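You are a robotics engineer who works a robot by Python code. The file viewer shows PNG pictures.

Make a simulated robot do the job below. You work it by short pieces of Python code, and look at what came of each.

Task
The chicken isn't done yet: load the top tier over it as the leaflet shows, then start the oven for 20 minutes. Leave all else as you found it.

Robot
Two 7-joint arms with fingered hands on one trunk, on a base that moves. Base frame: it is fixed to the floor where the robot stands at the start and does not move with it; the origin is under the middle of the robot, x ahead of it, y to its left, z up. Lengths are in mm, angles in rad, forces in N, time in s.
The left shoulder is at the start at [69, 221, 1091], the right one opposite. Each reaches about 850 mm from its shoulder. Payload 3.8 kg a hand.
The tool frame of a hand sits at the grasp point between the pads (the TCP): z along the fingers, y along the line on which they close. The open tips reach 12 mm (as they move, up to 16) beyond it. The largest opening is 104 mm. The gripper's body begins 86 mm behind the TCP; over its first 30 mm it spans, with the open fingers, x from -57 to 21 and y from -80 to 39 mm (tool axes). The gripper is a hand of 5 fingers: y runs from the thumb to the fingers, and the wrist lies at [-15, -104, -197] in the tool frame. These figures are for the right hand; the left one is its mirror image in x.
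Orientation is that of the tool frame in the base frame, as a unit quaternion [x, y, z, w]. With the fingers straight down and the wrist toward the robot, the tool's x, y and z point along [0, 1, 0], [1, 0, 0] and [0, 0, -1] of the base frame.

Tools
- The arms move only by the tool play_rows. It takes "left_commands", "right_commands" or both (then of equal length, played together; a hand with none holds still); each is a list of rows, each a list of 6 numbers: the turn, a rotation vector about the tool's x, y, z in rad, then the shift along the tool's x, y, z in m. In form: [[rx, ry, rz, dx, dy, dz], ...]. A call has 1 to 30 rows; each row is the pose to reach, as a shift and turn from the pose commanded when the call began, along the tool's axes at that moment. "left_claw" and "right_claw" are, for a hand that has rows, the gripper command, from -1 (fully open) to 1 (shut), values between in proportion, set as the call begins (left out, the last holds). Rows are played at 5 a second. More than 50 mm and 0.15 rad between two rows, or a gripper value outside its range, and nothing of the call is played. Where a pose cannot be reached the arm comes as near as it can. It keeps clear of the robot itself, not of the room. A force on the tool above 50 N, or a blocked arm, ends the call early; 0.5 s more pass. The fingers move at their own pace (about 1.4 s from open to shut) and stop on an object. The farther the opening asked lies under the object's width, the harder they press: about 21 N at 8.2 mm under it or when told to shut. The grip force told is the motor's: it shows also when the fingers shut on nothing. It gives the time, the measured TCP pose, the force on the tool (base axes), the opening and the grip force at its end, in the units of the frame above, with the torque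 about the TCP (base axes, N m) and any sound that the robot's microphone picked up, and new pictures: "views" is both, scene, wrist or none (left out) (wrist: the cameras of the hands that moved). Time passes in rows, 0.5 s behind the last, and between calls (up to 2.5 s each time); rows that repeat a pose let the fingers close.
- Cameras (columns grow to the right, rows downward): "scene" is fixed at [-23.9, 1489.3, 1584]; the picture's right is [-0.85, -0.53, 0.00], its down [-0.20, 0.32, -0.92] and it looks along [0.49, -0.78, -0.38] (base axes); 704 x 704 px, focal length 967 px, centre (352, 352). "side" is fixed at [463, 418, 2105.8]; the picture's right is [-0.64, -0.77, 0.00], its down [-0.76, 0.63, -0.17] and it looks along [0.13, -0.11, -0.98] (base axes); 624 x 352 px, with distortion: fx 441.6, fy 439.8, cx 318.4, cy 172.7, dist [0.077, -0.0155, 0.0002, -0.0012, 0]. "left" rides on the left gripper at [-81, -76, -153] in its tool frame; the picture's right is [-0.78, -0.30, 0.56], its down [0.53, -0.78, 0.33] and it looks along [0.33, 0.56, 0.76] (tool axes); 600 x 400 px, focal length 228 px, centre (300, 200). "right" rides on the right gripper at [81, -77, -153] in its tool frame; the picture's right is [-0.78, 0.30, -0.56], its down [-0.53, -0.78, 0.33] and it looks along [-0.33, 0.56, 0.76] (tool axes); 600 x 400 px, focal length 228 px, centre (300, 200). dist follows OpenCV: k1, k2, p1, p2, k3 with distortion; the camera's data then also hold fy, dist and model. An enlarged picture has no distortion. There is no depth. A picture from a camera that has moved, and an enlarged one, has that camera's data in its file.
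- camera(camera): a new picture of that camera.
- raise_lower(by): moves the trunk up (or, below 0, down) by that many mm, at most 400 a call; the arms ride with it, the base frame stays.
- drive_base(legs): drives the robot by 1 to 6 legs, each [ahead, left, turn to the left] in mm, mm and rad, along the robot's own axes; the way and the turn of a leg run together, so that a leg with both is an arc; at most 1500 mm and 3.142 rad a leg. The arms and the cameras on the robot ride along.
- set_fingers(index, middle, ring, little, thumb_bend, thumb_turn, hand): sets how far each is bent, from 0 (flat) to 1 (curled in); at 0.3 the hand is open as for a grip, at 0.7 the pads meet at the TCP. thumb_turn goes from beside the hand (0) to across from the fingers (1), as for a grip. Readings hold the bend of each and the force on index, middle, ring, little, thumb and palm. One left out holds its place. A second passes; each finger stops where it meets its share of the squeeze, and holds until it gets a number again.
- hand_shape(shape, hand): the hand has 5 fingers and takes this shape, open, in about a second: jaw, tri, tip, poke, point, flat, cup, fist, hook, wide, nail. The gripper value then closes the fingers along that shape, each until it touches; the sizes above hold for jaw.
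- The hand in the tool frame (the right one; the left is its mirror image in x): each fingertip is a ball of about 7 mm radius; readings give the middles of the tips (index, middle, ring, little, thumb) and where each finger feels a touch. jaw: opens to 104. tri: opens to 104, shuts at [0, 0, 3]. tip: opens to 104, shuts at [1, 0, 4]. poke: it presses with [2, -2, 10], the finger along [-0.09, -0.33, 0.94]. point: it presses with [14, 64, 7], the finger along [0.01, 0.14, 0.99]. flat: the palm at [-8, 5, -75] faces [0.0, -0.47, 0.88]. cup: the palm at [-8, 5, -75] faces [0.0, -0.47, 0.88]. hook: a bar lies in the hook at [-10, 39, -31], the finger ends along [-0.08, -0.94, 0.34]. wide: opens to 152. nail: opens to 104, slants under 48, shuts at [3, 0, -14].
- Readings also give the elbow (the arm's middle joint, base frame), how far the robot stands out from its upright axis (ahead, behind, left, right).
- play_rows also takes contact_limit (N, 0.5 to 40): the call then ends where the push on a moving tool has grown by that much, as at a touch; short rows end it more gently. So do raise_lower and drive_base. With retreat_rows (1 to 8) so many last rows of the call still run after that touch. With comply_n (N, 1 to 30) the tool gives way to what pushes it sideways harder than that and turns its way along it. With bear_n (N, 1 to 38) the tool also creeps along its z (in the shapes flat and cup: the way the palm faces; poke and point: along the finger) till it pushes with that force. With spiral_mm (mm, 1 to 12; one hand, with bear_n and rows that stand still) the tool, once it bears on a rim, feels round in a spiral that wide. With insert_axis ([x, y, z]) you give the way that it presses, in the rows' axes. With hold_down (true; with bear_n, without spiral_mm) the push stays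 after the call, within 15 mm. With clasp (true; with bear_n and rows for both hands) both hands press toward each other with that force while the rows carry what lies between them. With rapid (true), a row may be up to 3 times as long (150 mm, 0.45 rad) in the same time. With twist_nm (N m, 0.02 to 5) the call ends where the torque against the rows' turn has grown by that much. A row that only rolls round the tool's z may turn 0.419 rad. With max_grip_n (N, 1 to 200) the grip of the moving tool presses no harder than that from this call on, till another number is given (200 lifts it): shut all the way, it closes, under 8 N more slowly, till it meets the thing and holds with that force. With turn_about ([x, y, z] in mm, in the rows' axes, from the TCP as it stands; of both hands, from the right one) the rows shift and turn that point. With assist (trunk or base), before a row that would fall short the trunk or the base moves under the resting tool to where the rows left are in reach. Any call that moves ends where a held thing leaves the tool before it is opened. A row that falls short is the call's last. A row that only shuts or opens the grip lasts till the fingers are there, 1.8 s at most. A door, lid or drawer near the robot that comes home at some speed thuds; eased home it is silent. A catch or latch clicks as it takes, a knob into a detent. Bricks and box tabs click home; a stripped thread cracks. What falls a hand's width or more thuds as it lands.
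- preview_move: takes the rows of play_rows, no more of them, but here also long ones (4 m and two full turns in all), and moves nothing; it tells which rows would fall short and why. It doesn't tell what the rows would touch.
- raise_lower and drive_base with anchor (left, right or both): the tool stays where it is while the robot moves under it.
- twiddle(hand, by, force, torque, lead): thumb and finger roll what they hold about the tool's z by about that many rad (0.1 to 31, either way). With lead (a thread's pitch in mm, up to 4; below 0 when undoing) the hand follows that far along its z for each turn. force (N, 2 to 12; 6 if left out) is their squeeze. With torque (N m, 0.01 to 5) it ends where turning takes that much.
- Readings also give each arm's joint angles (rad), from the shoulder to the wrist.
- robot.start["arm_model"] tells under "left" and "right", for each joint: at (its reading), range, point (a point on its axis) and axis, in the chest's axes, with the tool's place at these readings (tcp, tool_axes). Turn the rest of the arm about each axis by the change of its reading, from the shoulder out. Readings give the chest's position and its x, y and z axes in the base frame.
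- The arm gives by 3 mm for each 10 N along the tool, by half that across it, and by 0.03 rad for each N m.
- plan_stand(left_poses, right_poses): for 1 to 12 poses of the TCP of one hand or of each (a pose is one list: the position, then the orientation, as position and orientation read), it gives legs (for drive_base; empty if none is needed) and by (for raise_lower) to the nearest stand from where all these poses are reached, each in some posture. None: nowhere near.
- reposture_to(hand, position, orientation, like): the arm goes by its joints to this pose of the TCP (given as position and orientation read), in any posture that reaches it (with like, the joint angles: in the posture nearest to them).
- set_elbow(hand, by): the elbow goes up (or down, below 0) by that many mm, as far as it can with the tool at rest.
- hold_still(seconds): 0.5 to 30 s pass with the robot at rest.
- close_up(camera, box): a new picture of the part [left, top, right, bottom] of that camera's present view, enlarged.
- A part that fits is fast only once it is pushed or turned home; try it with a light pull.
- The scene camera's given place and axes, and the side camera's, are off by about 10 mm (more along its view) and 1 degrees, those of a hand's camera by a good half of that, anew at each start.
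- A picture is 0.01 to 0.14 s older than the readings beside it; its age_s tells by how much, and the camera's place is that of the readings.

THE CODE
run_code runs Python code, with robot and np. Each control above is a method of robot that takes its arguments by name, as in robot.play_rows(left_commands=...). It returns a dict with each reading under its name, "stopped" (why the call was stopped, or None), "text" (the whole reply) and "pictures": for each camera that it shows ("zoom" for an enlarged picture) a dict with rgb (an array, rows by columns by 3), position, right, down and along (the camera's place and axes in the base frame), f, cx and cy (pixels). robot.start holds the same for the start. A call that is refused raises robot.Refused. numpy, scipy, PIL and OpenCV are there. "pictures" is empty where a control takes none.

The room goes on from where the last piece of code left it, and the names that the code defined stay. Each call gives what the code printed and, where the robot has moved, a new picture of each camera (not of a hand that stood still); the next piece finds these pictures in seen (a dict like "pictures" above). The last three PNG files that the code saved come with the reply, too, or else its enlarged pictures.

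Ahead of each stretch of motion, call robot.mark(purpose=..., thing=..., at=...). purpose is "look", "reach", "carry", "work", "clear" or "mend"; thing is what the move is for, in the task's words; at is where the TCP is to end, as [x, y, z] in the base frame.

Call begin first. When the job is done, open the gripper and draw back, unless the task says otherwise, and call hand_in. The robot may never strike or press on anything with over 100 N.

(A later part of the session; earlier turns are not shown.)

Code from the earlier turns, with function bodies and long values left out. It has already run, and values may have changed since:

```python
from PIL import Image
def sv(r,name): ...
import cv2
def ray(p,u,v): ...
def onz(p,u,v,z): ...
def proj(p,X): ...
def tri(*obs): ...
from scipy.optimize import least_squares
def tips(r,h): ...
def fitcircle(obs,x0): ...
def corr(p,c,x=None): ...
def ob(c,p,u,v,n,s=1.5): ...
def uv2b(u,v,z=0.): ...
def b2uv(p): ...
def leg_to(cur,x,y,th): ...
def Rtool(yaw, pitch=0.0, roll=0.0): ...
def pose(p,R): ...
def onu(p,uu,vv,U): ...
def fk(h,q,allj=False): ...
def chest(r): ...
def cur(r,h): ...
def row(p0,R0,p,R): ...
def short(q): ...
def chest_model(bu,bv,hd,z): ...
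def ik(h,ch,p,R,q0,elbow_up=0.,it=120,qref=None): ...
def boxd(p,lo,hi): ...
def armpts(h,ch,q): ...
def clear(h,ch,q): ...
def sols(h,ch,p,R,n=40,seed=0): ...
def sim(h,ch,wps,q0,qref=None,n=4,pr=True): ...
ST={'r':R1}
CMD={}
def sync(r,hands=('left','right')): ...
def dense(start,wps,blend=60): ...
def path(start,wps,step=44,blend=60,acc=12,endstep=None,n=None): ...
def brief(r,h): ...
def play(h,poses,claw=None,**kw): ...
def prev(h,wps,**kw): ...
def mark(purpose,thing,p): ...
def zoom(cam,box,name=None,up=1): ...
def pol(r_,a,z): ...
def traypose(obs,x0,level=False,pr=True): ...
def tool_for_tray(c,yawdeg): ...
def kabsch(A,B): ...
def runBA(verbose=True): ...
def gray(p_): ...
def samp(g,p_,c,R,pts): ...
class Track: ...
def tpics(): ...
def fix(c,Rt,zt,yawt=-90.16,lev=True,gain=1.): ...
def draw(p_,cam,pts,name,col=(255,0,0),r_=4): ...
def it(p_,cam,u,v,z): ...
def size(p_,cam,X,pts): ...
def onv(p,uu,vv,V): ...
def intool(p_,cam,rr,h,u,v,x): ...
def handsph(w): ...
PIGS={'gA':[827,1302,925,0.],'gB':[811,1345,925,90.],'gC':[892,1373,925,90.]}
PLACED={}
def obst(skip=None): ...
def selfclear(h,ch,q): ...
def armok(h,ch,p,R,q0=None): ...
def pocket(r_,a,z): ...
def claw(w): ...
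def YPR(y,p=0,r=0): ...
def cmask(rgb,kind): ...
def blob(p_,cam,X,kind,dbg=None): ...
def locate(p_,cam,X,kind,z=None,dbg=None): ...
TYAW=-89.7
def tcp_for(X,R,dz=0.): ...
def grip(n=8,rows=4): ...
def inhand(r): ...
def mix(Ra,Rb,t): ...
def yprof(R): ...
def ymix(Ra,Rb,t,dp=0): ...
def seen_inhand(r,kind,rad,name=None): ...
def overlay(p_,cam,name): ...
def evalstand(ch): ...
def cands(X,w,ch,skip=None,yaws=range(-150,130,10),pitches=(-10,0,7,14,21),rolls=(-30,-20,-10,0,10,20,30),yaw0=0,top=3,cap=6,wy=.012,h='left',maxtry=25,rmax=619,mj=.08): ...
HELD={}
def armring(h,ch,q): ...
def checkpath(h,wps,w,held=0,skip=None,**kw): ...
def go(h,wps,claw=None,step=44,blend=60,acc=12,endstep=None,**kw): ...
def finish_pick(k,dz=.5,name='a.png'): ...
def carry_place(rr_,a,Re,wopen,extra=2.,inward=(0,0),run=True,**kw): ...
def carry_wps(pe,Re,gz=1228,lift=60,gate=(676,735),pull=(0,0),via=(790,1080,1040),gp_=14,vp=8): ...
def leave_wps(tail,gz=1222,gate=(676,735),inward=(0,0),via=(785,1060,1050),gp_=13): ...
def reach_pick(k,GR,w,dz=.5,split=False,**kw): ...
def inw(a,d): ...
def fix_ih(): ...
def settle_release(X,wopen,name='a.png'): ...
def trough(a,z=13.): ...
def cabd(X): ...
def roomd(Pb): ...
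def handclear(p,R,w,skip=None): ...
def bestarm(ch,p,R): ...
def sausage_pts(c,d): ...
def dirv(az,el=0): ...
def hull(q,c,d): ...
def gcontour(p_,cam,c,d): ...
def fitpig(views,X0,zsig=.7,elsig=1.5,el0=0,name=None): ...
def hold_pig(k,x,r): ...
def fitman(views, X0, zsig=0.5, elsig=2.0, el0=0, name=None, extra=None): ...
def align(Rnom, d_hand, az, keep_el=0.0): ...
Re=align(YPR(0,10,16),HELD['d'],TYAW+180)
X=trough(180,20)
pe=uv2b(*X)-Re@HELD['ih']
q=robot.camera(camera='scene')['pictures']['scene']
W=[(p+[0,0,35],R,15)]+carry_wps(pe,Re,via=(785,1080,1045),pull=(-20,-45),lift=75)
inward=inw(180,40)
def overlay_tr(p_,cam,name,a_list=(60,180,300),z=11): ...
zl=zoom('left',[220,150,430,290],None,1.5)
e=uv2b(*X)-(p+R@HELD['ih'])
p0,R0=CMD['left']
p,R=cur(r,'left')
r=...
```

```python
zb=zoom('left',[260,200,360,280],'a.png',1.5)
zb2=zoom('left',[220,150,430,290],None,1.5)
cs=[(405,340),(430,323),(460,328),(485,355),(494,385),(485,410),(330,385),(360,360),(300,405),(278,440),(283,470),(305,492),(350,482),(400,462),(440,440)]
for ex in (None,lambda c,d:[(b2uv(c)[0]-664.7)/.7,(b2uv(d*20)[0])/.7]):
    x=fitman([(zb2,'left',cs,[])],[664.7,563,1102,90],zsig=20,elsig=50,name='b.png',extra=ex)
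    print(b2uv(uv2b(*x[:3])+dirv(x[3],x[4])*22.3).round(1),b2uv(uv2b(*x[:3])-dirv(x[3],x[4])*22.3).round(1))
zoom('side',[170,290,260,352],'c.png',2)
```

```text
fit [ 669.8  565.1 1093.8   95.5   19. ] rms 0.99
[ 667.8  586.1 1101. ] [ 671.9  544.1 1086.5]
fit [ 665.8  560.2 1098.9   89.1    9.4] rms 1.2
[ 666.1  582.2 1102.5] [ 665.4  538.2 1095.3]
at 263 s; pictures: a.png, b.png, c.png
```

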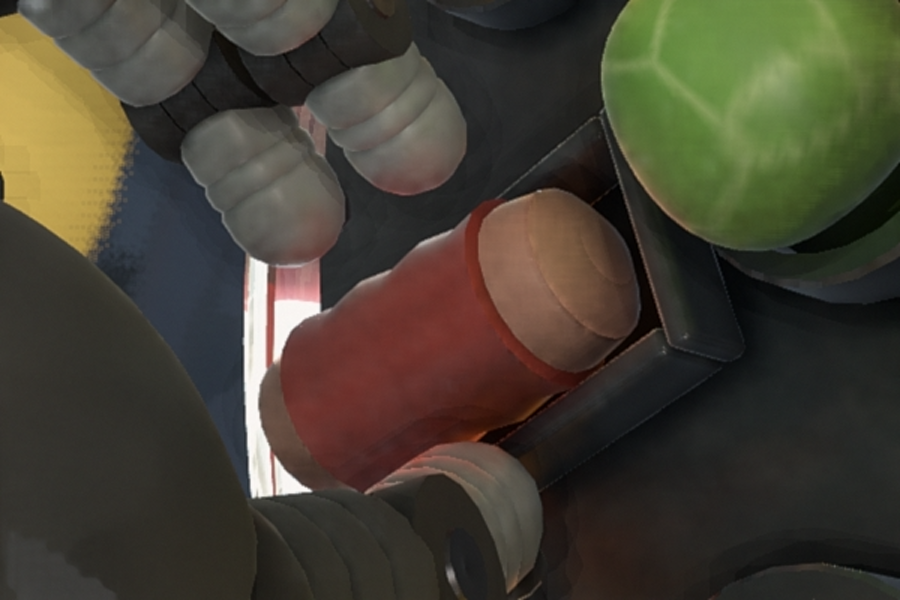

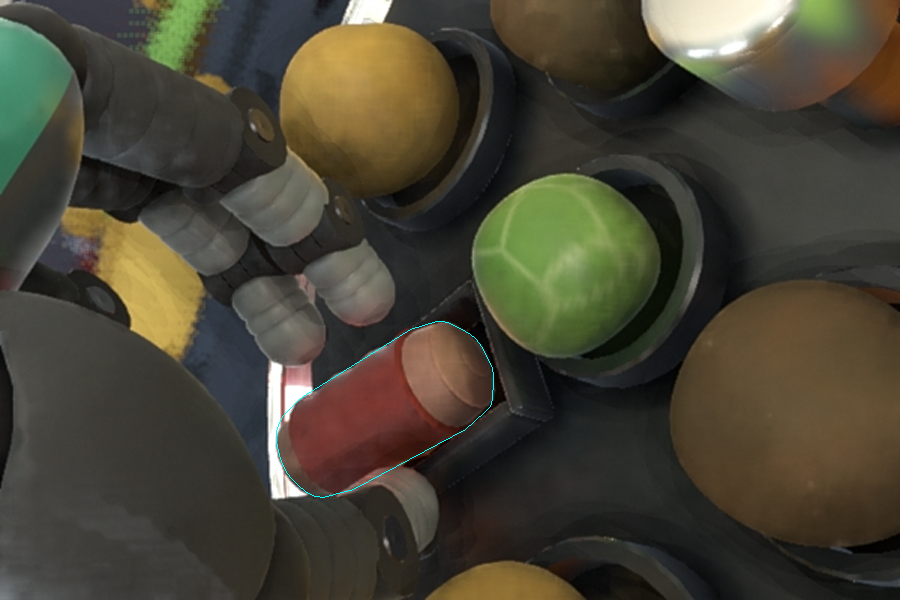

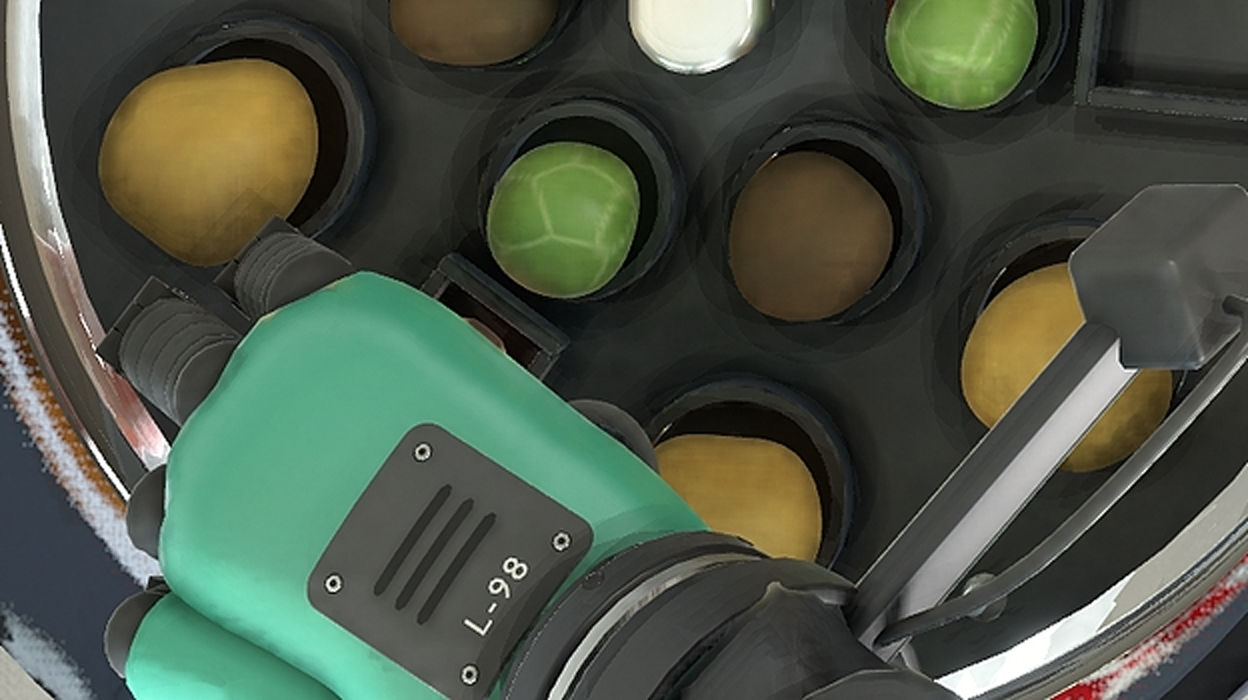

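```python
im=zb['rgb'].astype(float);im=np.clip((im/255)**.6*255,0,255).astype(np.uint8)
q=corr(zb,'left')
im2=im.copy()
for z,col in((11,(60,255,60)),):
  for L_,W_ in((26,12),(29,15)):
    c_=trough(180,z);er=pol(1,TYAW+180,0);et=pol(1,TYAW+270,0)
    pts=np.array([uv2b(*(c_+er*i*L_+et*j*W_)) for i,j in((1,1),(1,-1),(-1,-1),(-1,1))])
    cv2.polylines(im2,[proj(q,pts).astype(np.int32)],True,col,1)
cv2.polylines(im2,[hull(q,uv2b(*trough(180,12.8)),dirv(90.3)).astype(np.int32)],True,(0,255,255),1)
Image.fromarray(im).save('a.png');Image.fromarray(im2).save('b.png');print(b2uv(q['position']),im.shape)
```

```text
[ 574.355  440.599 1216.128] (600, 900, 3)
at 263 s; pictures: a.png, b.png
```

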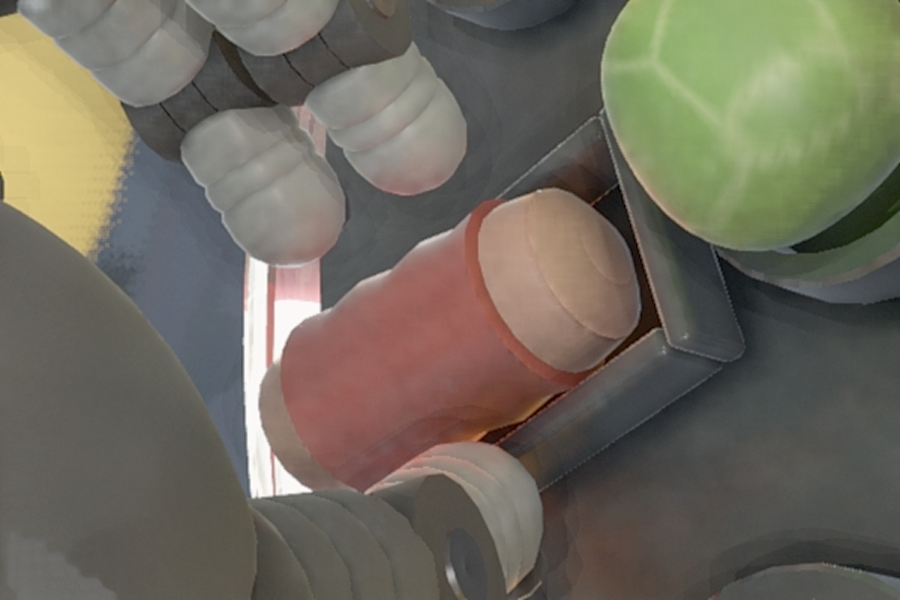

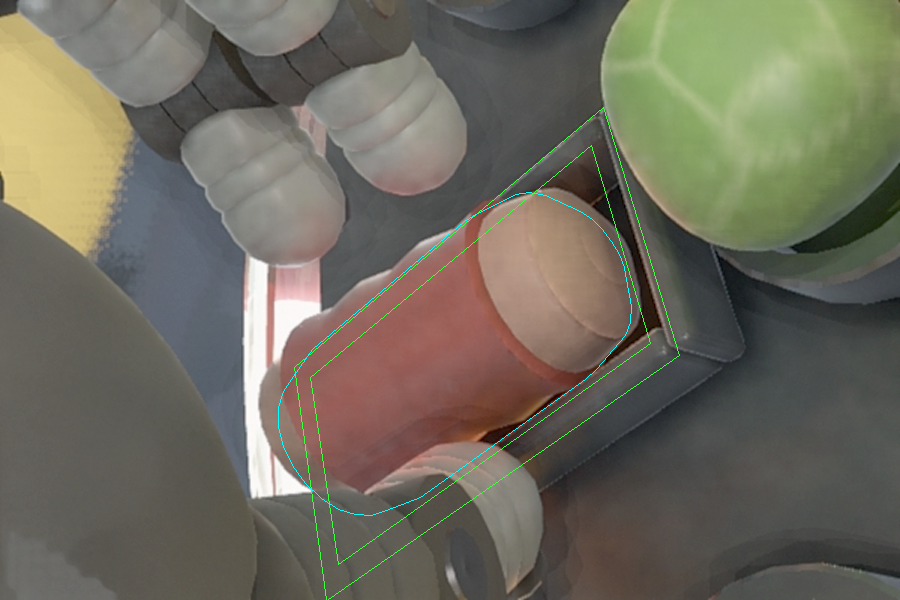

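```python
ring_in=[(497,203),(478,207),(467,228),(467,262),(478,298),(500,337),(530,366),(560,383),(582,381)]
ring_out=[(300,324),(285,345),(281,375),(290,420),(312,458),(335,482)]
capc=(613,257)
sil=[(545,188),(585,203),(618,235),(635,275),(640,310),(625,340),(385,270),(430,240),(262,385),(260,420),(275,458),(300,485),(520,415)]
def circ(c,d,s,r_):
    a=np.cross(d,[0,0,1.]);a/=np.linalg.norm(a);b=np.cross(d,a);t=np.radians(np.arange(0,360,4))
    return c+d*s+r_*(np.cos(t)[:,None]*a+np.sin(t)[:,None]*b)
def dcirc(q,c,d,s,r_,pts):
    P=proj(q,circ(c,d,s,r_)).astype(np.float32);return [cv2.pointPolygonTest(P,(float(u),float(v)),True) for u,v in pts]
def fit3(fix):
    def res(x):
        c=uv2b(*x[:3]);d=dirv(x[3],x[4]);H_=hull(q,c,d)
        o=dcirc(q,c,d,-x[5],x[6],ring_in)+dcirc(q,c,d,x[5],x[6],ring_out)+[cv2.pointPolygonTest(H_,(float(u),float(v)),True) for u,v in sil]+list(proj(q,c-d*22.3)-capc)
        return list(np.array(o)/4)+[(x[5]-14.5)/1.5,(x[6]-10.3)/.4]+fix(x)
    s=least_squares(res,[665,561,1098,90,0,14.5,10.3],jac=lambda x:np.array([(np.array(res(x+d))-np.array(res(x-d)))/(2*d.sum()) for d in np.diag([.2,.2,.2,.6,.6,.2,.1])]).T,max_nfev=60)
    print(s.x.round(1),round(s.cost,1));return s.x
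xs=[fit3(lambda x,e=e:[(x[4]-e)/.1,(x[2]-1097.8-e*.26)/.7]) for e in(-3,0,4,8,12,16)]
x=fit3(lambda x:[])
```

```text
[ 662.5  556.4 1102.2   83.8   -2.8   16.5   10.2] 103.0
[ 663.1  557.3 1101.6   85.3    0.1   15.7   10.3] 57.3
[ 663.7  558.2 1100.9   87.4    4.    14.7   10.5] 22.8
[ 664.2  559.1 1100.5   89.5    8.    13.9   10.7] 12.4
[ 664.6  559.8 1100.1   91.1   12.    13.2   10.8] 23.5
[ 665.1  560.2 1100.    91.7   15.9   12.7   11. ] 52.9
[ 663.2  557.7 1101.8   88.6    6.7   14.    10.5] 11.0
at 263 s; pictures: none, as the robot has not moved
```

```python
PLACED.update({'gB%d'%i:[664,560+s,1100,10.3] for i,s in enumerate((-13,0,13))})
ch=chest(ST['r']);A=PIGS['gA']
for y in (72,82,92):
  for pi_ in (5,12,20,28):
    for ro in (-10,0,10):
        R=YPR(y,pi_,ro);pg=tcp_for(A,R,1.5);hc=handclear(pg,R,45,'gA');b=bestarm(ch,pg,R)
        if b is None: continue
        dh=R.T@dirv(A[3])
        out=[]
        for pp in (0,8,16):
            Re_=align(YPR(-59.7,pp,ro),YPR(92.4,pi_,ro).T@dirv(A[3]),30.3);pe_=tcp_for(trough(300,20),Re_,1.5);h2=handclear(pe_,Re_,27);b2=bestarm(ch,pe_,Re_)
            out.append((pp,round(h2['items']),round(h2['wall']),b2 and b2[0]))
        if y==92 or pi_==20: print((y,pi_,ro),{k:round(float(v)) for k,v in hc.items()},b[0],b[1],out)
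```

```text
(72, 20, -10) {'items': 42, 'floor': -3, 'rim': 49, 'cab': 185} 0.87 [ 1.59  1.52 -1.69  1.03  0.69 -0.84  1.53] [(0, 0, 30, 0.54), (8, 4, 30, 0.42), (16, 7, 11, 0.31)]
(72, 20, 0) {'items': 40, 'floor': -3, 'rim': 51, 'cab': 170} 0.86 [ 1.6   1.4  -1.69  0.9   0.7  -0.99  1.4 ] [(0, 2, 24, 0.52), (8, 5, 20, 0.4), (16, 8, 6, 0.28)]
(72, 20, 10) {'items': 38, 'floor': -3, 'rim': 52, 'cab': 166} 0.64 [ 1.68  1.23 -1.84  0.68  0.77 -1.07  1.29] [(0, 3, 10, 0.5), (8, 6, 7, 0.38), (16, 10, -5, 0.26)]
(82, 20, -10) {'items': 45, 'floor': -3, 'rim': 50, 'cab': 177} 0.88 [ 1.59  1.43 -1.68  0.95  0.67 -1.    1.64] [(0, 0, 30, 0.54), (8, 4, 30, 0.42), (16, 7, 11, 0.31)]
(82, 20, 0) {'items': 44, 'floor': -3, 'rim': 51, 'cab': 166} 0.69 [ 1.67  1.27 -1.81  0.73  0.75 -1.09  1.49] [(0, 2, 24, 0.52), (8, 5, 20, 0.4), (16, 8, 6, 0.28)]
(92, 5, -10) {'items': 47, 'floor': 4, 'rim': 43, 'cab': 135} 0.42 [ 1.69  1.19 -1.78  0.46  1.1  -1.06  1.38] [(0, 0, 30, 0.54), (8, 4, 30, 0.42), (16, 7, 11, 0.31)]
(92, 12, -10) {'items': 48, 'floor': 1, 'rim': 46, 'cab': 151} 0.63 [ 1.68  1.27 -1.78  0.67  0.9  -1.09  1.57] [(0, 0, 30, 0.54), (8, 4, 30, 0.42), (16, 7, 11, 0.31)]
(92, 20, -10) {'items': 49, 'floor': -3, 'rim': 51, 'cab': 172} 0.76 [ 1.59  1.31 -1.69  0.79  0.68 -1.13  1.72] [(0, 0, 30, 0.54), (8, 4, 30, 0.42), (16, 7, 11, 0.31)]
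(92, 20, 0) {'items': 48, 'floor': -3, 'rim': 51, 'cab': 165} 0.28 [ 1.58  1.02 -1.73  0.31  0.81 -1.13  1.46] [(0, 2, 24, 0.52), (8, 5, 20, 0.4), (16, 8, 6, 0.28)]
(92, 28, -10) {'items': 50, 'floor': -7, 'rim': 56, 'cab': 196} 0.83 [ 1.56  1.31 -1.74  0.87  0.53 -1.17  1.85] [(0, 0, 30, 0.54), (8, 4, 30, 0.42), (16, 7, 11, 0.31)]
(92, 28, 0) {'items': 50, 'floor': -7, 'rim': 57, 'cab': 189} 0.48 [ 1.62  1.08 -1.92  0.52  0.74 -1.19  1.67] [(0, 2, 24, 0.52), (8, 5, 20, 0.4), (16, 8, 6, 0.28)]
at 263 s; pictures: none, as the robot has not moved
```

```python
GR=YPR(91,12,-10);pg=tcp_for(A,GR,2);hov=pg+[0,0,36]
for via,f_ in (((785,1060,1050),.55),((785,1060,1050),.75),((770,1080,1060),.45)):
    p,R=CMD['left'];W=leave_wps([(hov+[0,0,45]+uv2b(-6,-25),GR,50),(hov,GR)],inward=inw(180,40),via=via)
    W[3]=(W[3][0],ymix(R,GR,f_,4),W[3][2]);W[2]=(W[2][0],YPR(0,14,12),W[2][2])
    print([ (b2uv(w[0]).round().tolist(),np.round(yprof(w[1])).tolist()) for w in W])
    print(checkpath('left',W,34))
```

```text
[([667.0, 554.0, 1149.0], [1.0, 10.0, 16.0]), ([667.0, 520.0, 1214.0], [3.0, 14.0, 15.0]), ([676.0, 735.0, 1222.0], [-0.0, 14.0, 12.0]), ([785.0, 1060.0, 1050.0], [51.0, 15.0, 2.0]), ([819.0, 1273.0, 1013.0], [91.0, 12.0, -10.0]), ([825.0, 1298.0, 968.0], [91.0, 12.0, -10.0])]
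{'counter': (48, 25), 'cab': (81, 21), 'knobs': (101, 10), 'ring': (18, 0), 'items': (2, 0), 'handleL': (61, 0), 'sill': (93, 25), 'self': (69, 6), 'armcab': (73, 8), 'armring': (62, 0), 'ik': (0, 25)}
26 rows: every row is in reach
True
[([667.0, 554.0, 1149.0], [1.0, 10.0, 16.0]), ([667.0, 520.0, 1214.0], [3.0, 14.0, 15.0]), ([676.0, 735.0, 1222.0], [-0.0, 14.0, 12.0]), ([785.0, 1060.0, 1050.0], [69.0, 16.0, -3.0]), ([819.0, 1273.0, 1013.0], [91.0, 12.0, -10.0]), ([825.0, 1298.0, 968.0], [91.0, 12.0, -10.0])]
{'counter': (48, 25), 'cab': (74, 15), 'knobs': (103, 10), 'ring': (18, 0), 'items': (2, 0), 'handleL': (61, 0), 'sill': (93, 25), 'self': (69, 6), 'armcab': (72, 15), 'armring': (61, 0), 'ik': (0, 25)}
26 rows: every row is in reach
True
[([667.0, 554.0, 1149.0], [1.0, 10.0, 16.0]), ([667.0, 520.0, 1214.0], [3.0, 14.0, 15.0]), ([676.0, 735.0, 1222.0], [-0.0, 14.0, 12.0]), ([770.0, 1080.0, 1060.0], [42.0, 15.0, 4.0]), ([819.0, 1273.0, 1013.0], [91.0, 12.0, -10.0]), ([825.0, 1298.0, 968.0], [91.0, 12.0, -10.0])]
{'counter': (48, 26), 'cab': (81, 22), 'knobs': (99, 10), 'ring': (18, 0), 'items': (2, 0), 'handleL': (61, 0), 'sill': (93, 26), 'self': (69, 6), 'armcab': (74, 8), 'armring': (62, 0), 'ik': (0, 26)}
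27 rows: every row is in reach
True
at 263 s; pictures: scene, side
```

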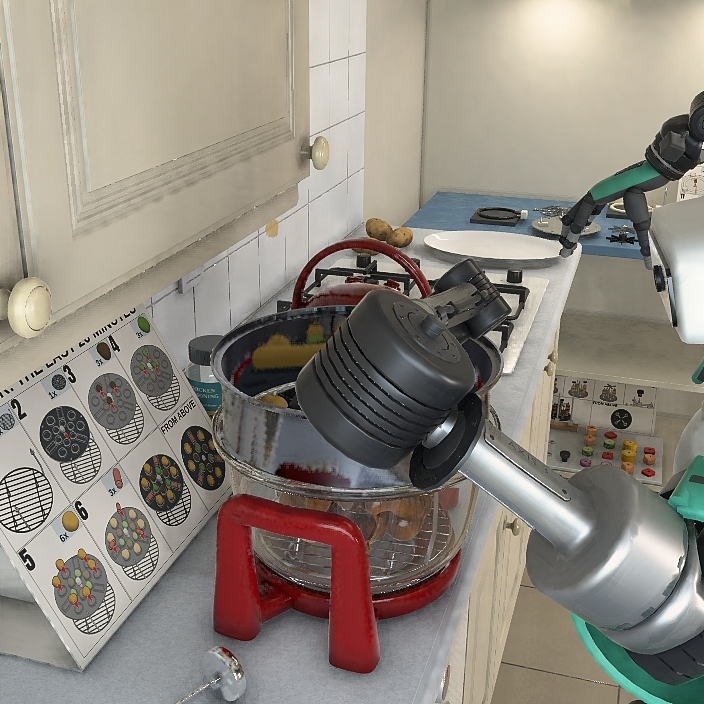

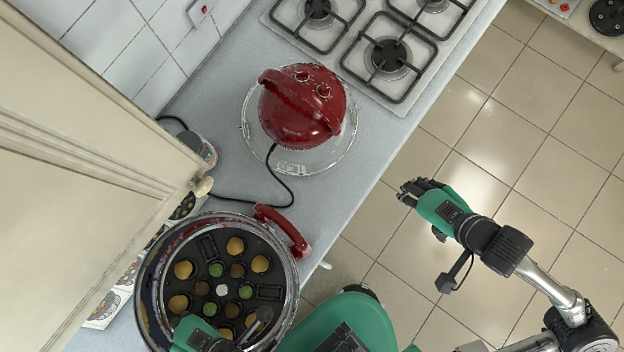

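```python
p,R=CMD['left'];W=leave_wps([(hov+[0,0,45]+uv2b(-6,-25),GR,50),(hov,GR)],inward=inw(180,40),via=(785,1060,1050))
W[3]=(W[3][0],ymix(R,GR,.6,4),W[3][2]);W[2]=(W[2][0],YPR(0,14,12),W[2][2])
mark('reach','pig in blanket',pg)
r=go('left',W)
zA=zoom('left',[220,150,430,290],'a.png',1.5)
zoom('side',[170,280,260,352],'b.png',1.5)
```

```text
left t 268.1 uvz [ 821.2 1298.7  969. ] F [-0.2, 0.2, -0.4] T [0.01, 0.01, -0.03] w 28.1 g 0.0 ff [0.0, 0.0, 0.0, 0.0, 0.1, 0.0] 
   q [1.986, 1.302, -2.089, 0.74, 0.965, -1.115, 1.532] elbow [ 478. 1022. 1168.] chest [ 215.  575. 1157.] stopped None
   > left joints allow a turn about the tool's z of: [1.222, -0.175]
   > stops so far: 2
at 268 s; pictures: scene, left, side, a.png, b.png
```

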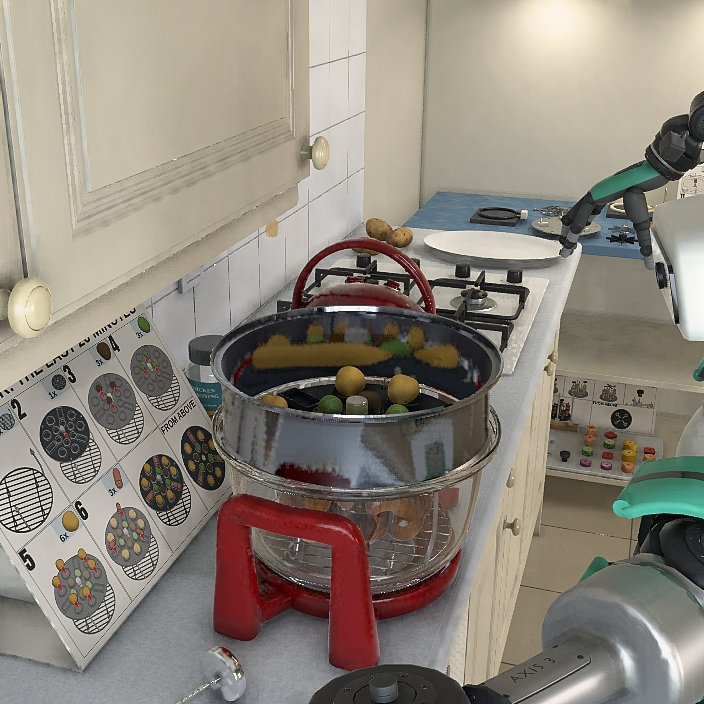

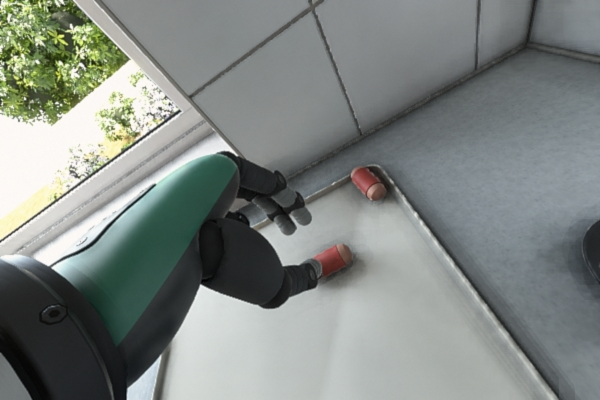

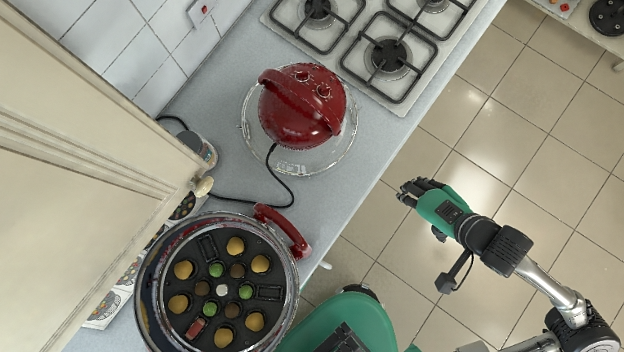

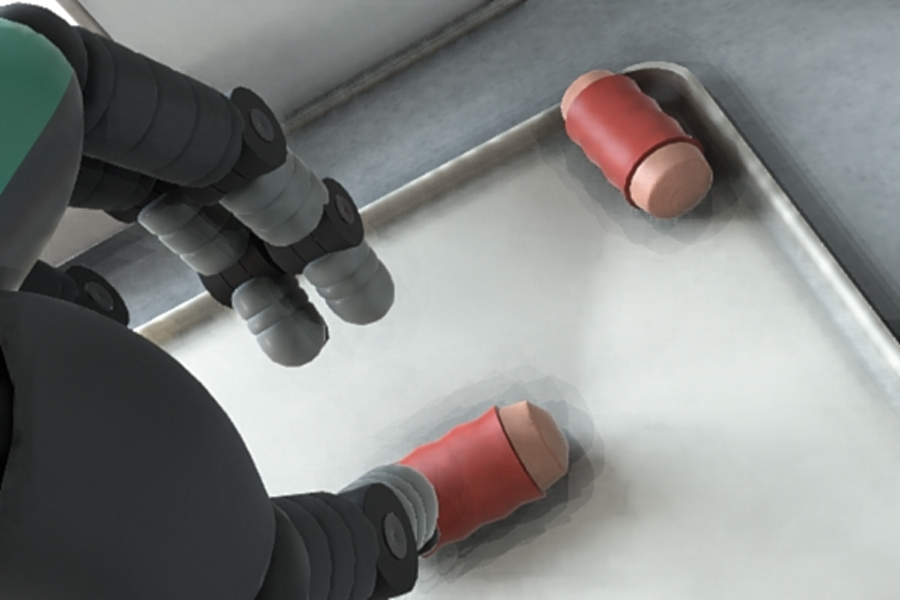

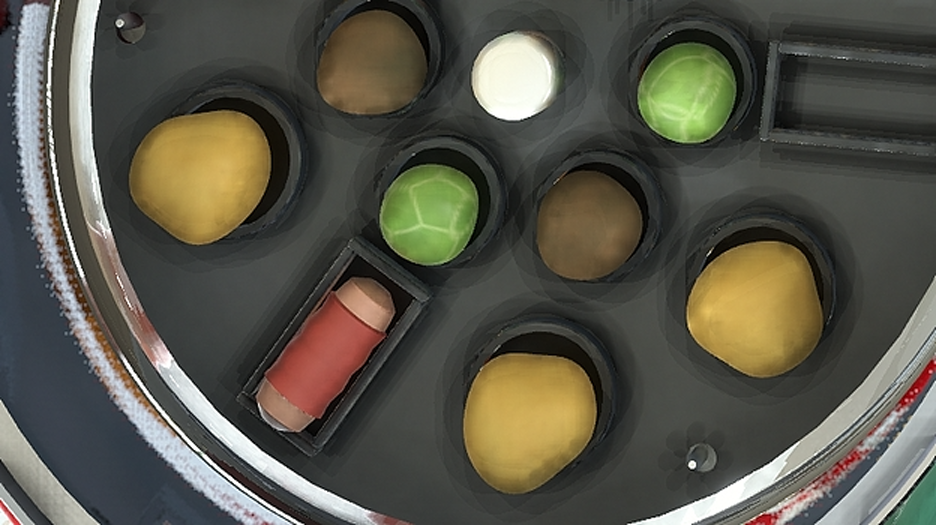

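```python
zs=zoom('side',[176,308,216,348],None,2);overlay_tr(zs,'side','b.png');Image.fromarray(zs['rgb']).save('c.png');print(zs['rgb'].shape,zs['f'])
csA=[(402,462),(440,437),(497,408),(527,402),(553,418),(568,445),(566,472),(545,495),(500,518),(445,545),(425,556)]
xA=fitman([(zA,'left',csA,[])],A,zsig=.15,elsig=.3,name='a.png')
csC=[(563,103),(573,82),(595,70),(628,78),(660,108),(693,137),(710,165),(708,195),(680,216),(650,215),(628,198),(595,165),(568,130)]
xC=fitman([(zA,'left',csC,[(-22.3,683,188)])],PIGS['gC'],zsig=1,elsig=8,el0=6)
```

```text
(700, 1248, 3) 7843.8
fit [ 826.2 1300.   927.     3.7    0. ] rms 0.66
fit [ 893.6 1363.4  929.5   98.8   -0.9] rms 0.97
at 268 s; pictures: b.png, c.png, a.png
```

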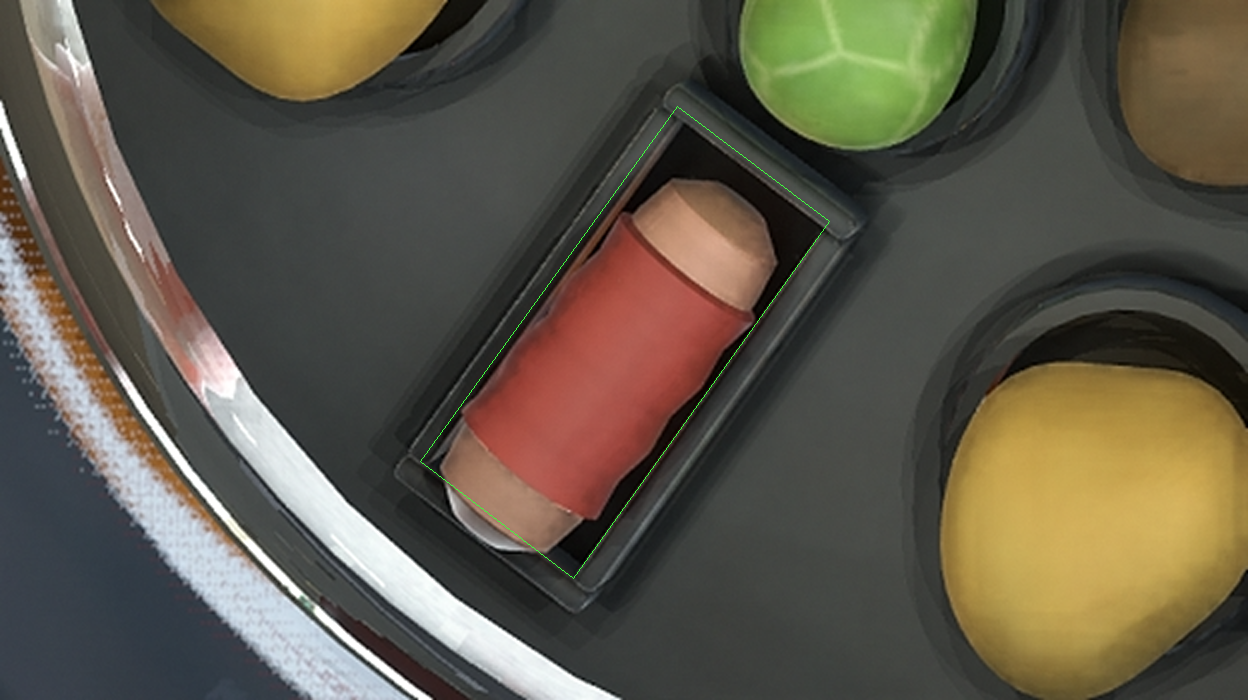

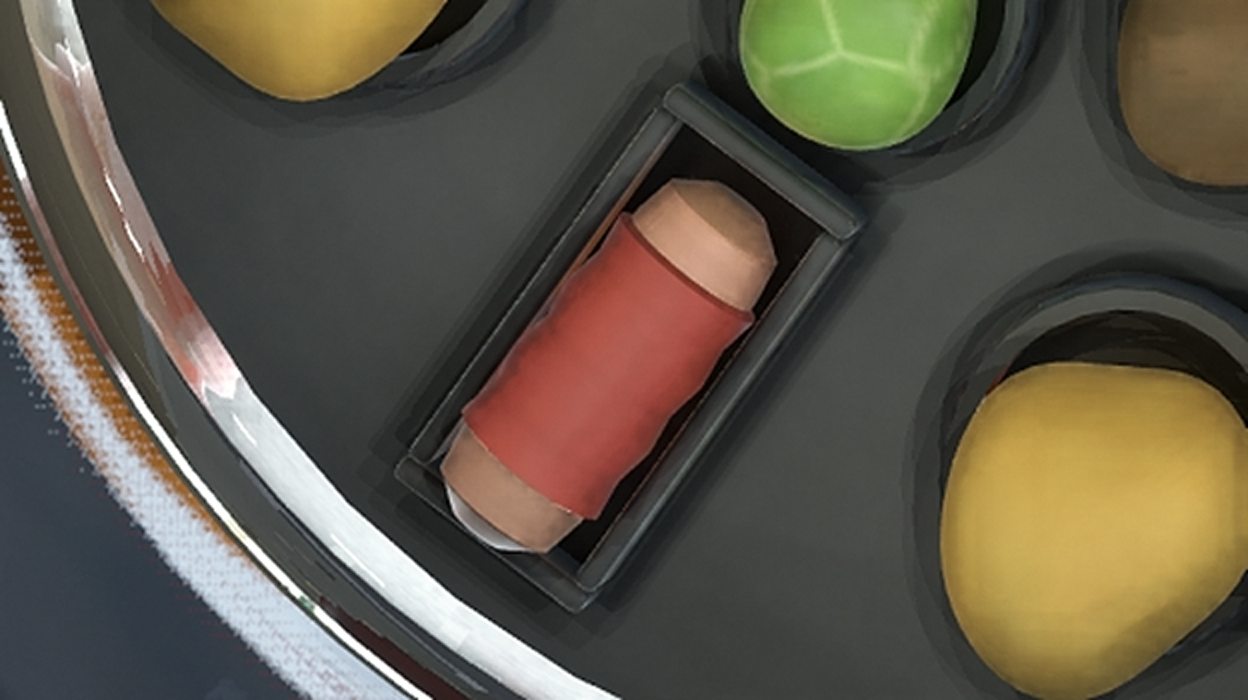

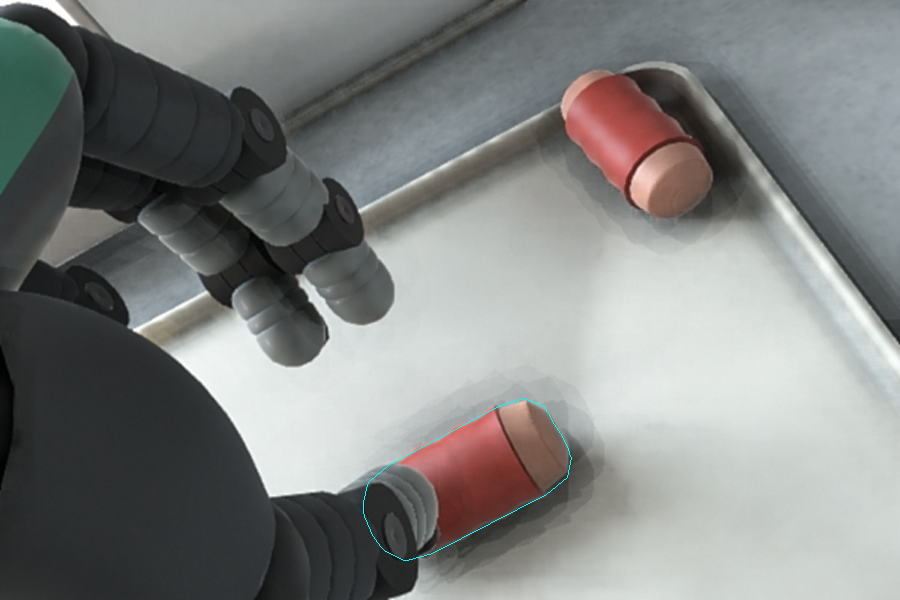

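```python
qs=corr(zs,'side');ql=corr(zb,'left')
# trough wall-top features in both views
def spts(c,d,L,r1,Lc,r2,Lb,rb):
    a=np.cross(d,[0,0,1.]);a/=np.linalg.norm(a);b=np.cross(d,a);t=np.linspace(0,2*np.pi,32,endpoint=False)
    return np.vstack([c+d*s+r_*(np.cos(t)[:,None]*a+np.sin(t)[:,None]*b) for s,r_ in((-L,r1),(-Lc,r2),(-Lb,rb),(Lb,rb),(Lc,r2),(L,r1))])
silS=[(673,181),(716,181),(748,202),(769,228),(776,262),(753,318),(598,518),(545,552),(500,549),(455,515),(441,468),(463,410),(623,213)]
ringS_in=[(625,213),(660,252),(705,288),(753,318)];ringS_out=[(463,412),(490,455),(535,494),(598,518)]
chS=[(673,181),(690,213),(730,248),(776,264)]
chL=[(543,190),(534,215),(541,260),(568,308),(600,333),(628,335)]
def res(x):
    c=uv2b(*x[:3]);d=dirv(x[3],x[4]);L,r1,Lc,r2,Lb,rb=x[5:11];o=[]
    for q_,sl,ri,ro_,chm,sc,off in((qs,silS,ringS_in,ringS_out,chS,3,0*x[11:14]),(ql,sil,ring_in,ring_out,chL,4,x[11:14])):
        c_=c+uv2b(*off);H_=cv2.convexHull(proj(q_,spts(c_,d,*x[5:11])).astype(np.float32))
        o+=list(np.array([cv2.pointPolygonTest(H_,(float(u),float(v)),True) for u,v in sl]+dcirc(q_,c_,d,-Lb,rb,ri)+dcirc(q_,c_,d,Lb,rb,ro_)+dcirc(q_,c_,d,-Lc,r2,chm))/sc)
    return o+list(x[11:14]/1.0)+[(r1-5.5)/1.5]
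st=np.array([.2,.2,.2,.6,.6]+[.15]*6+[.2]*3)
s=least_squares(res,[664.5,562,1101,90,8,23,5.5,20,9,14,10.4,0,0,0],jac=lambda x:np.array([(np.array(res(x+d))-np.array(res(x-d)))/(2*d.sum()) for d in np.diag(st)]).T,max_nfev=60)
print(s.x.round(1),s.cost)
```

```text
[ 664.3  563.4 1098.8   87.9    5.8   23.8    4.9   21.2    8.4   14.9   10.6    1.5   -2.3   -0.3] 16.146246411676664
at 268 s; pictures: none, as the robot has not moved
```

```python
DIM=s.x[5:11].copy()
def sausage_pts(c,d):
    d=np.array(d,float);return spts(c,d/np.linalg.norm(d),*DIM)
def fitring(p_,cam,X0,sl,rings,zsig=.2,elsig=.3,el0=0,name=None,extra=None):
    q_=corr(p_,cam);x0=np.array(list(X0[:4])+[el0],float);mm=np.linalg.norm(uv2b(*x0[:3])-q_['position'])/q_['f']
    def res(x):
        c=uv2b(*x[:3]);d=dirv(x[3],x[4]);H_=hull(q_,c,d)
        o=[cv2.pointPolygonTest(H_,(float(u),float(v)),True) for u,v in sl]
        for s_,r_,pts in rings: o+=dcirc(q_,c,d,s_,r_,pts)
        return list(np.array(o)*mm/.5)+[(x[2]-x0[2])/zsig,(x[4]-el0)/elsig]+(list(extra(c,d)) if extra else [])
    s=least_squares(res,x0,x_scale=[1,1,1,3,3],jac=lambda x:np.array([(np.array(res(x+d))-np.array(res(x-d)))/(2*d.sum()) for d in np.diag([.2,.2,.2,.6,.6])]).T,max_nfev=40);x=s.x
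    if name:
        im=p_['rgb'].copy();c=uv2b(*x[:3]);d=dirv(x[3],x[4]);cv2.polylines(im,[hull(q_,c,d).astype(np.int32)],True,(0,255,255),1)
        for s_ in(-DIM[4],DIM[4]): cv2.polylines(im,[proj(q_,circ(c,d,s_,DIM[5])).astype(np.int32)],True,(255,255,0),1)
        Image.fromarray(im).save(name)
    print('fit',x.round(1),'rms',np.sqrt(np.mean(s.fun**2)).round(2));return x
xA=fitring(zA,'left',A,csA,[(DIM[4],DIM[5],[(497,408),(504,435),(522,466),(545,495)])],name='a.png')
xC=fitring(zA,'left',[893,1363,929,100],csC,[(-DIM[4],DIM[5],[(626,190),(632,165),(655,143),(690,138)]),(DIM[4],DIM[5],[(566,120),(575,96),(600,77)])],zsig=1.5,elsig=8,el0=5,name='b.png')
print(b2uv(CMD['left'][0]),b2uv(cur(ST['r'],'left')[0]),yprof(cur(ST['r'],'left')[1]))
```

```text
fit [ 824.8 1300.   927.     2.9    0. ] rms 0.83
fit [ 893.7 1363.9  928.8   98.1   -1.9] rms 0.58
[ 825.205 1298.273  968.372] [ 821.174 1298.662  969.   ] [90.686 12.027 -9.629]
at 268 s; pictures: a.png, b.png
```

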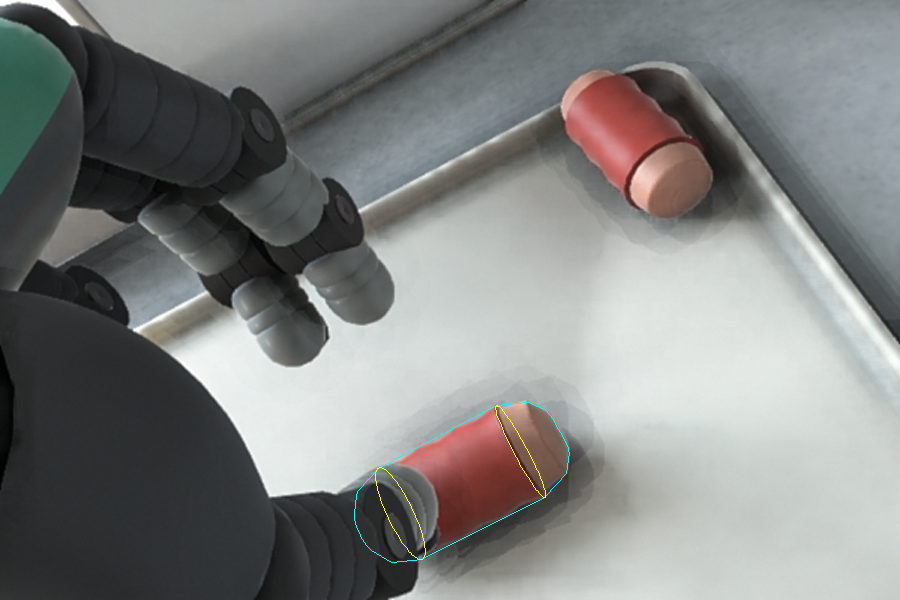

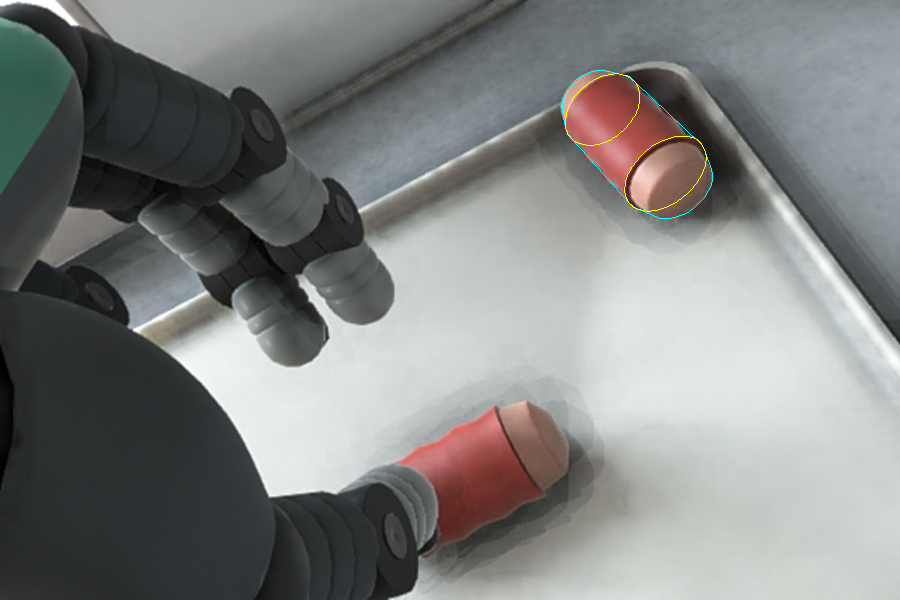

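```python
PIGS['gA']=[824.2,1300.5,927,2.9];PIGS['gC']=[893.7,1363.9,928,98.5];A=PIGS['gA']
GR=YPR(92.5,12,-10);pg=tcp_for(A,GR,1.8)+uv2b(2,0,0)
r=go('left',[(pg+[0,0,22],GR,8),(pg,GR)],claw=claw(38),step=12,acc=5,endstep=3,contact_limit=6)
p,R=cur(r,'left');print('rel',(R.T@(uv2b(*A[:3])-p)).round(1),tips(r,'left'))
zA2=zoom('left',[220,150,430,290],'a.png',1.5)
```

```text
left t 270.0 uvz [ 823.2 1300.9  934. ] F [-0.2, 0.1, 0.3] T [0.0, 0.0, 0.0] w 38.5 g 0.1 ff [0.0, 0.0, 0.0, 0.0, 0.0, 0.0] 
   q [1.834, 1.236, -2.08, 0.639, 1.042, -1.051, 1.593] elbow [ 491. 1006. 1152.] chest [ 215.  575. 1157.] stopped None
   > left joints allow a turn about the tool's z of: [1.047, -0.175]
   > stops so far: 2
rel [ 0.2 -1.9  6.8] [[ 449.239 1500.662  937.722]
 [ 431.152 1495.9    933.739]
 [ 421.128 1446.035  982.184]
 [ 410.24  1440.42   986.698]
 [ 456.05  1448.887  925.353]]
at 270 s; pictures: scene, left, side, a.png
```

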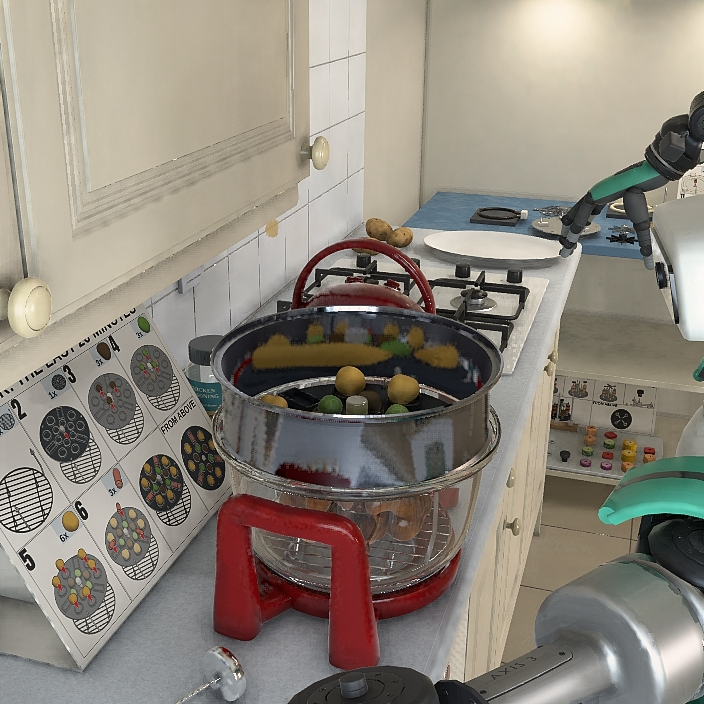

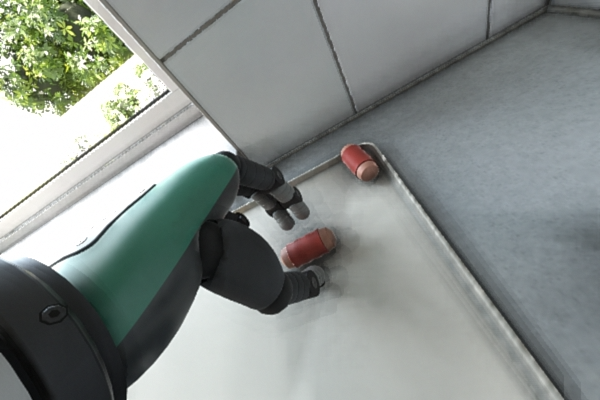

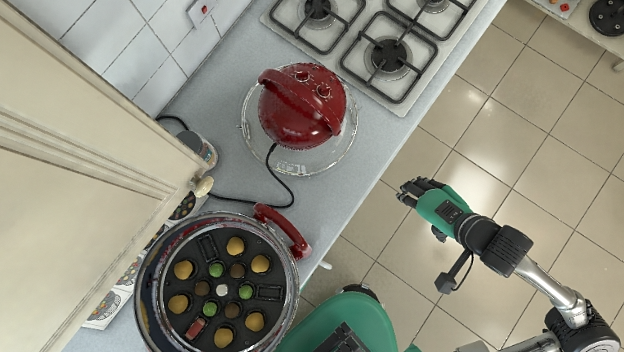

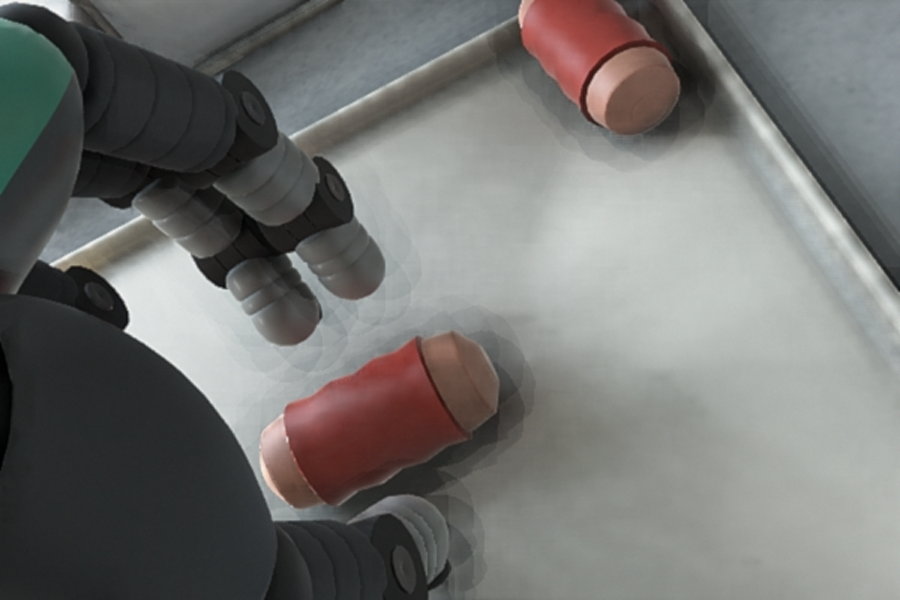

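```python
p0,R0=CMD['left'];d_=uv2b(0,-1,-2.2)
r=play('left',[(p0+d_*.3,R0),(p0+d_*.7,R0),(p0+d_,R0),(p0+d_,R0),(p0+d_,R0)],claw=1,max_grip_n=8)
zA3=zoom('left',[260,200,360,280],'a.png',1.5)
```

```text
left t 272.2 uvz [ 820.9 1298.4  930.3] F [0.9, 1.3, 2.3] T [0.04, 0.0, 0.01] w 17.1 g 8.0 ff [3.8, 4.3, 0.0, 0.0, 6.5, 0.0] 
   q [1.843, 1.253, -2.084, 0.674, 1.025, -1.059, 1.613] elbow [ 488. 1011. 1154.] chest [ 215.  575. 1157.] stopped None
   > left joints allow a turn about the tool's z of: [1.047, -0.175]
   > stops so far: 2
at 272 s; pictures: scene, left, side, a.png
```

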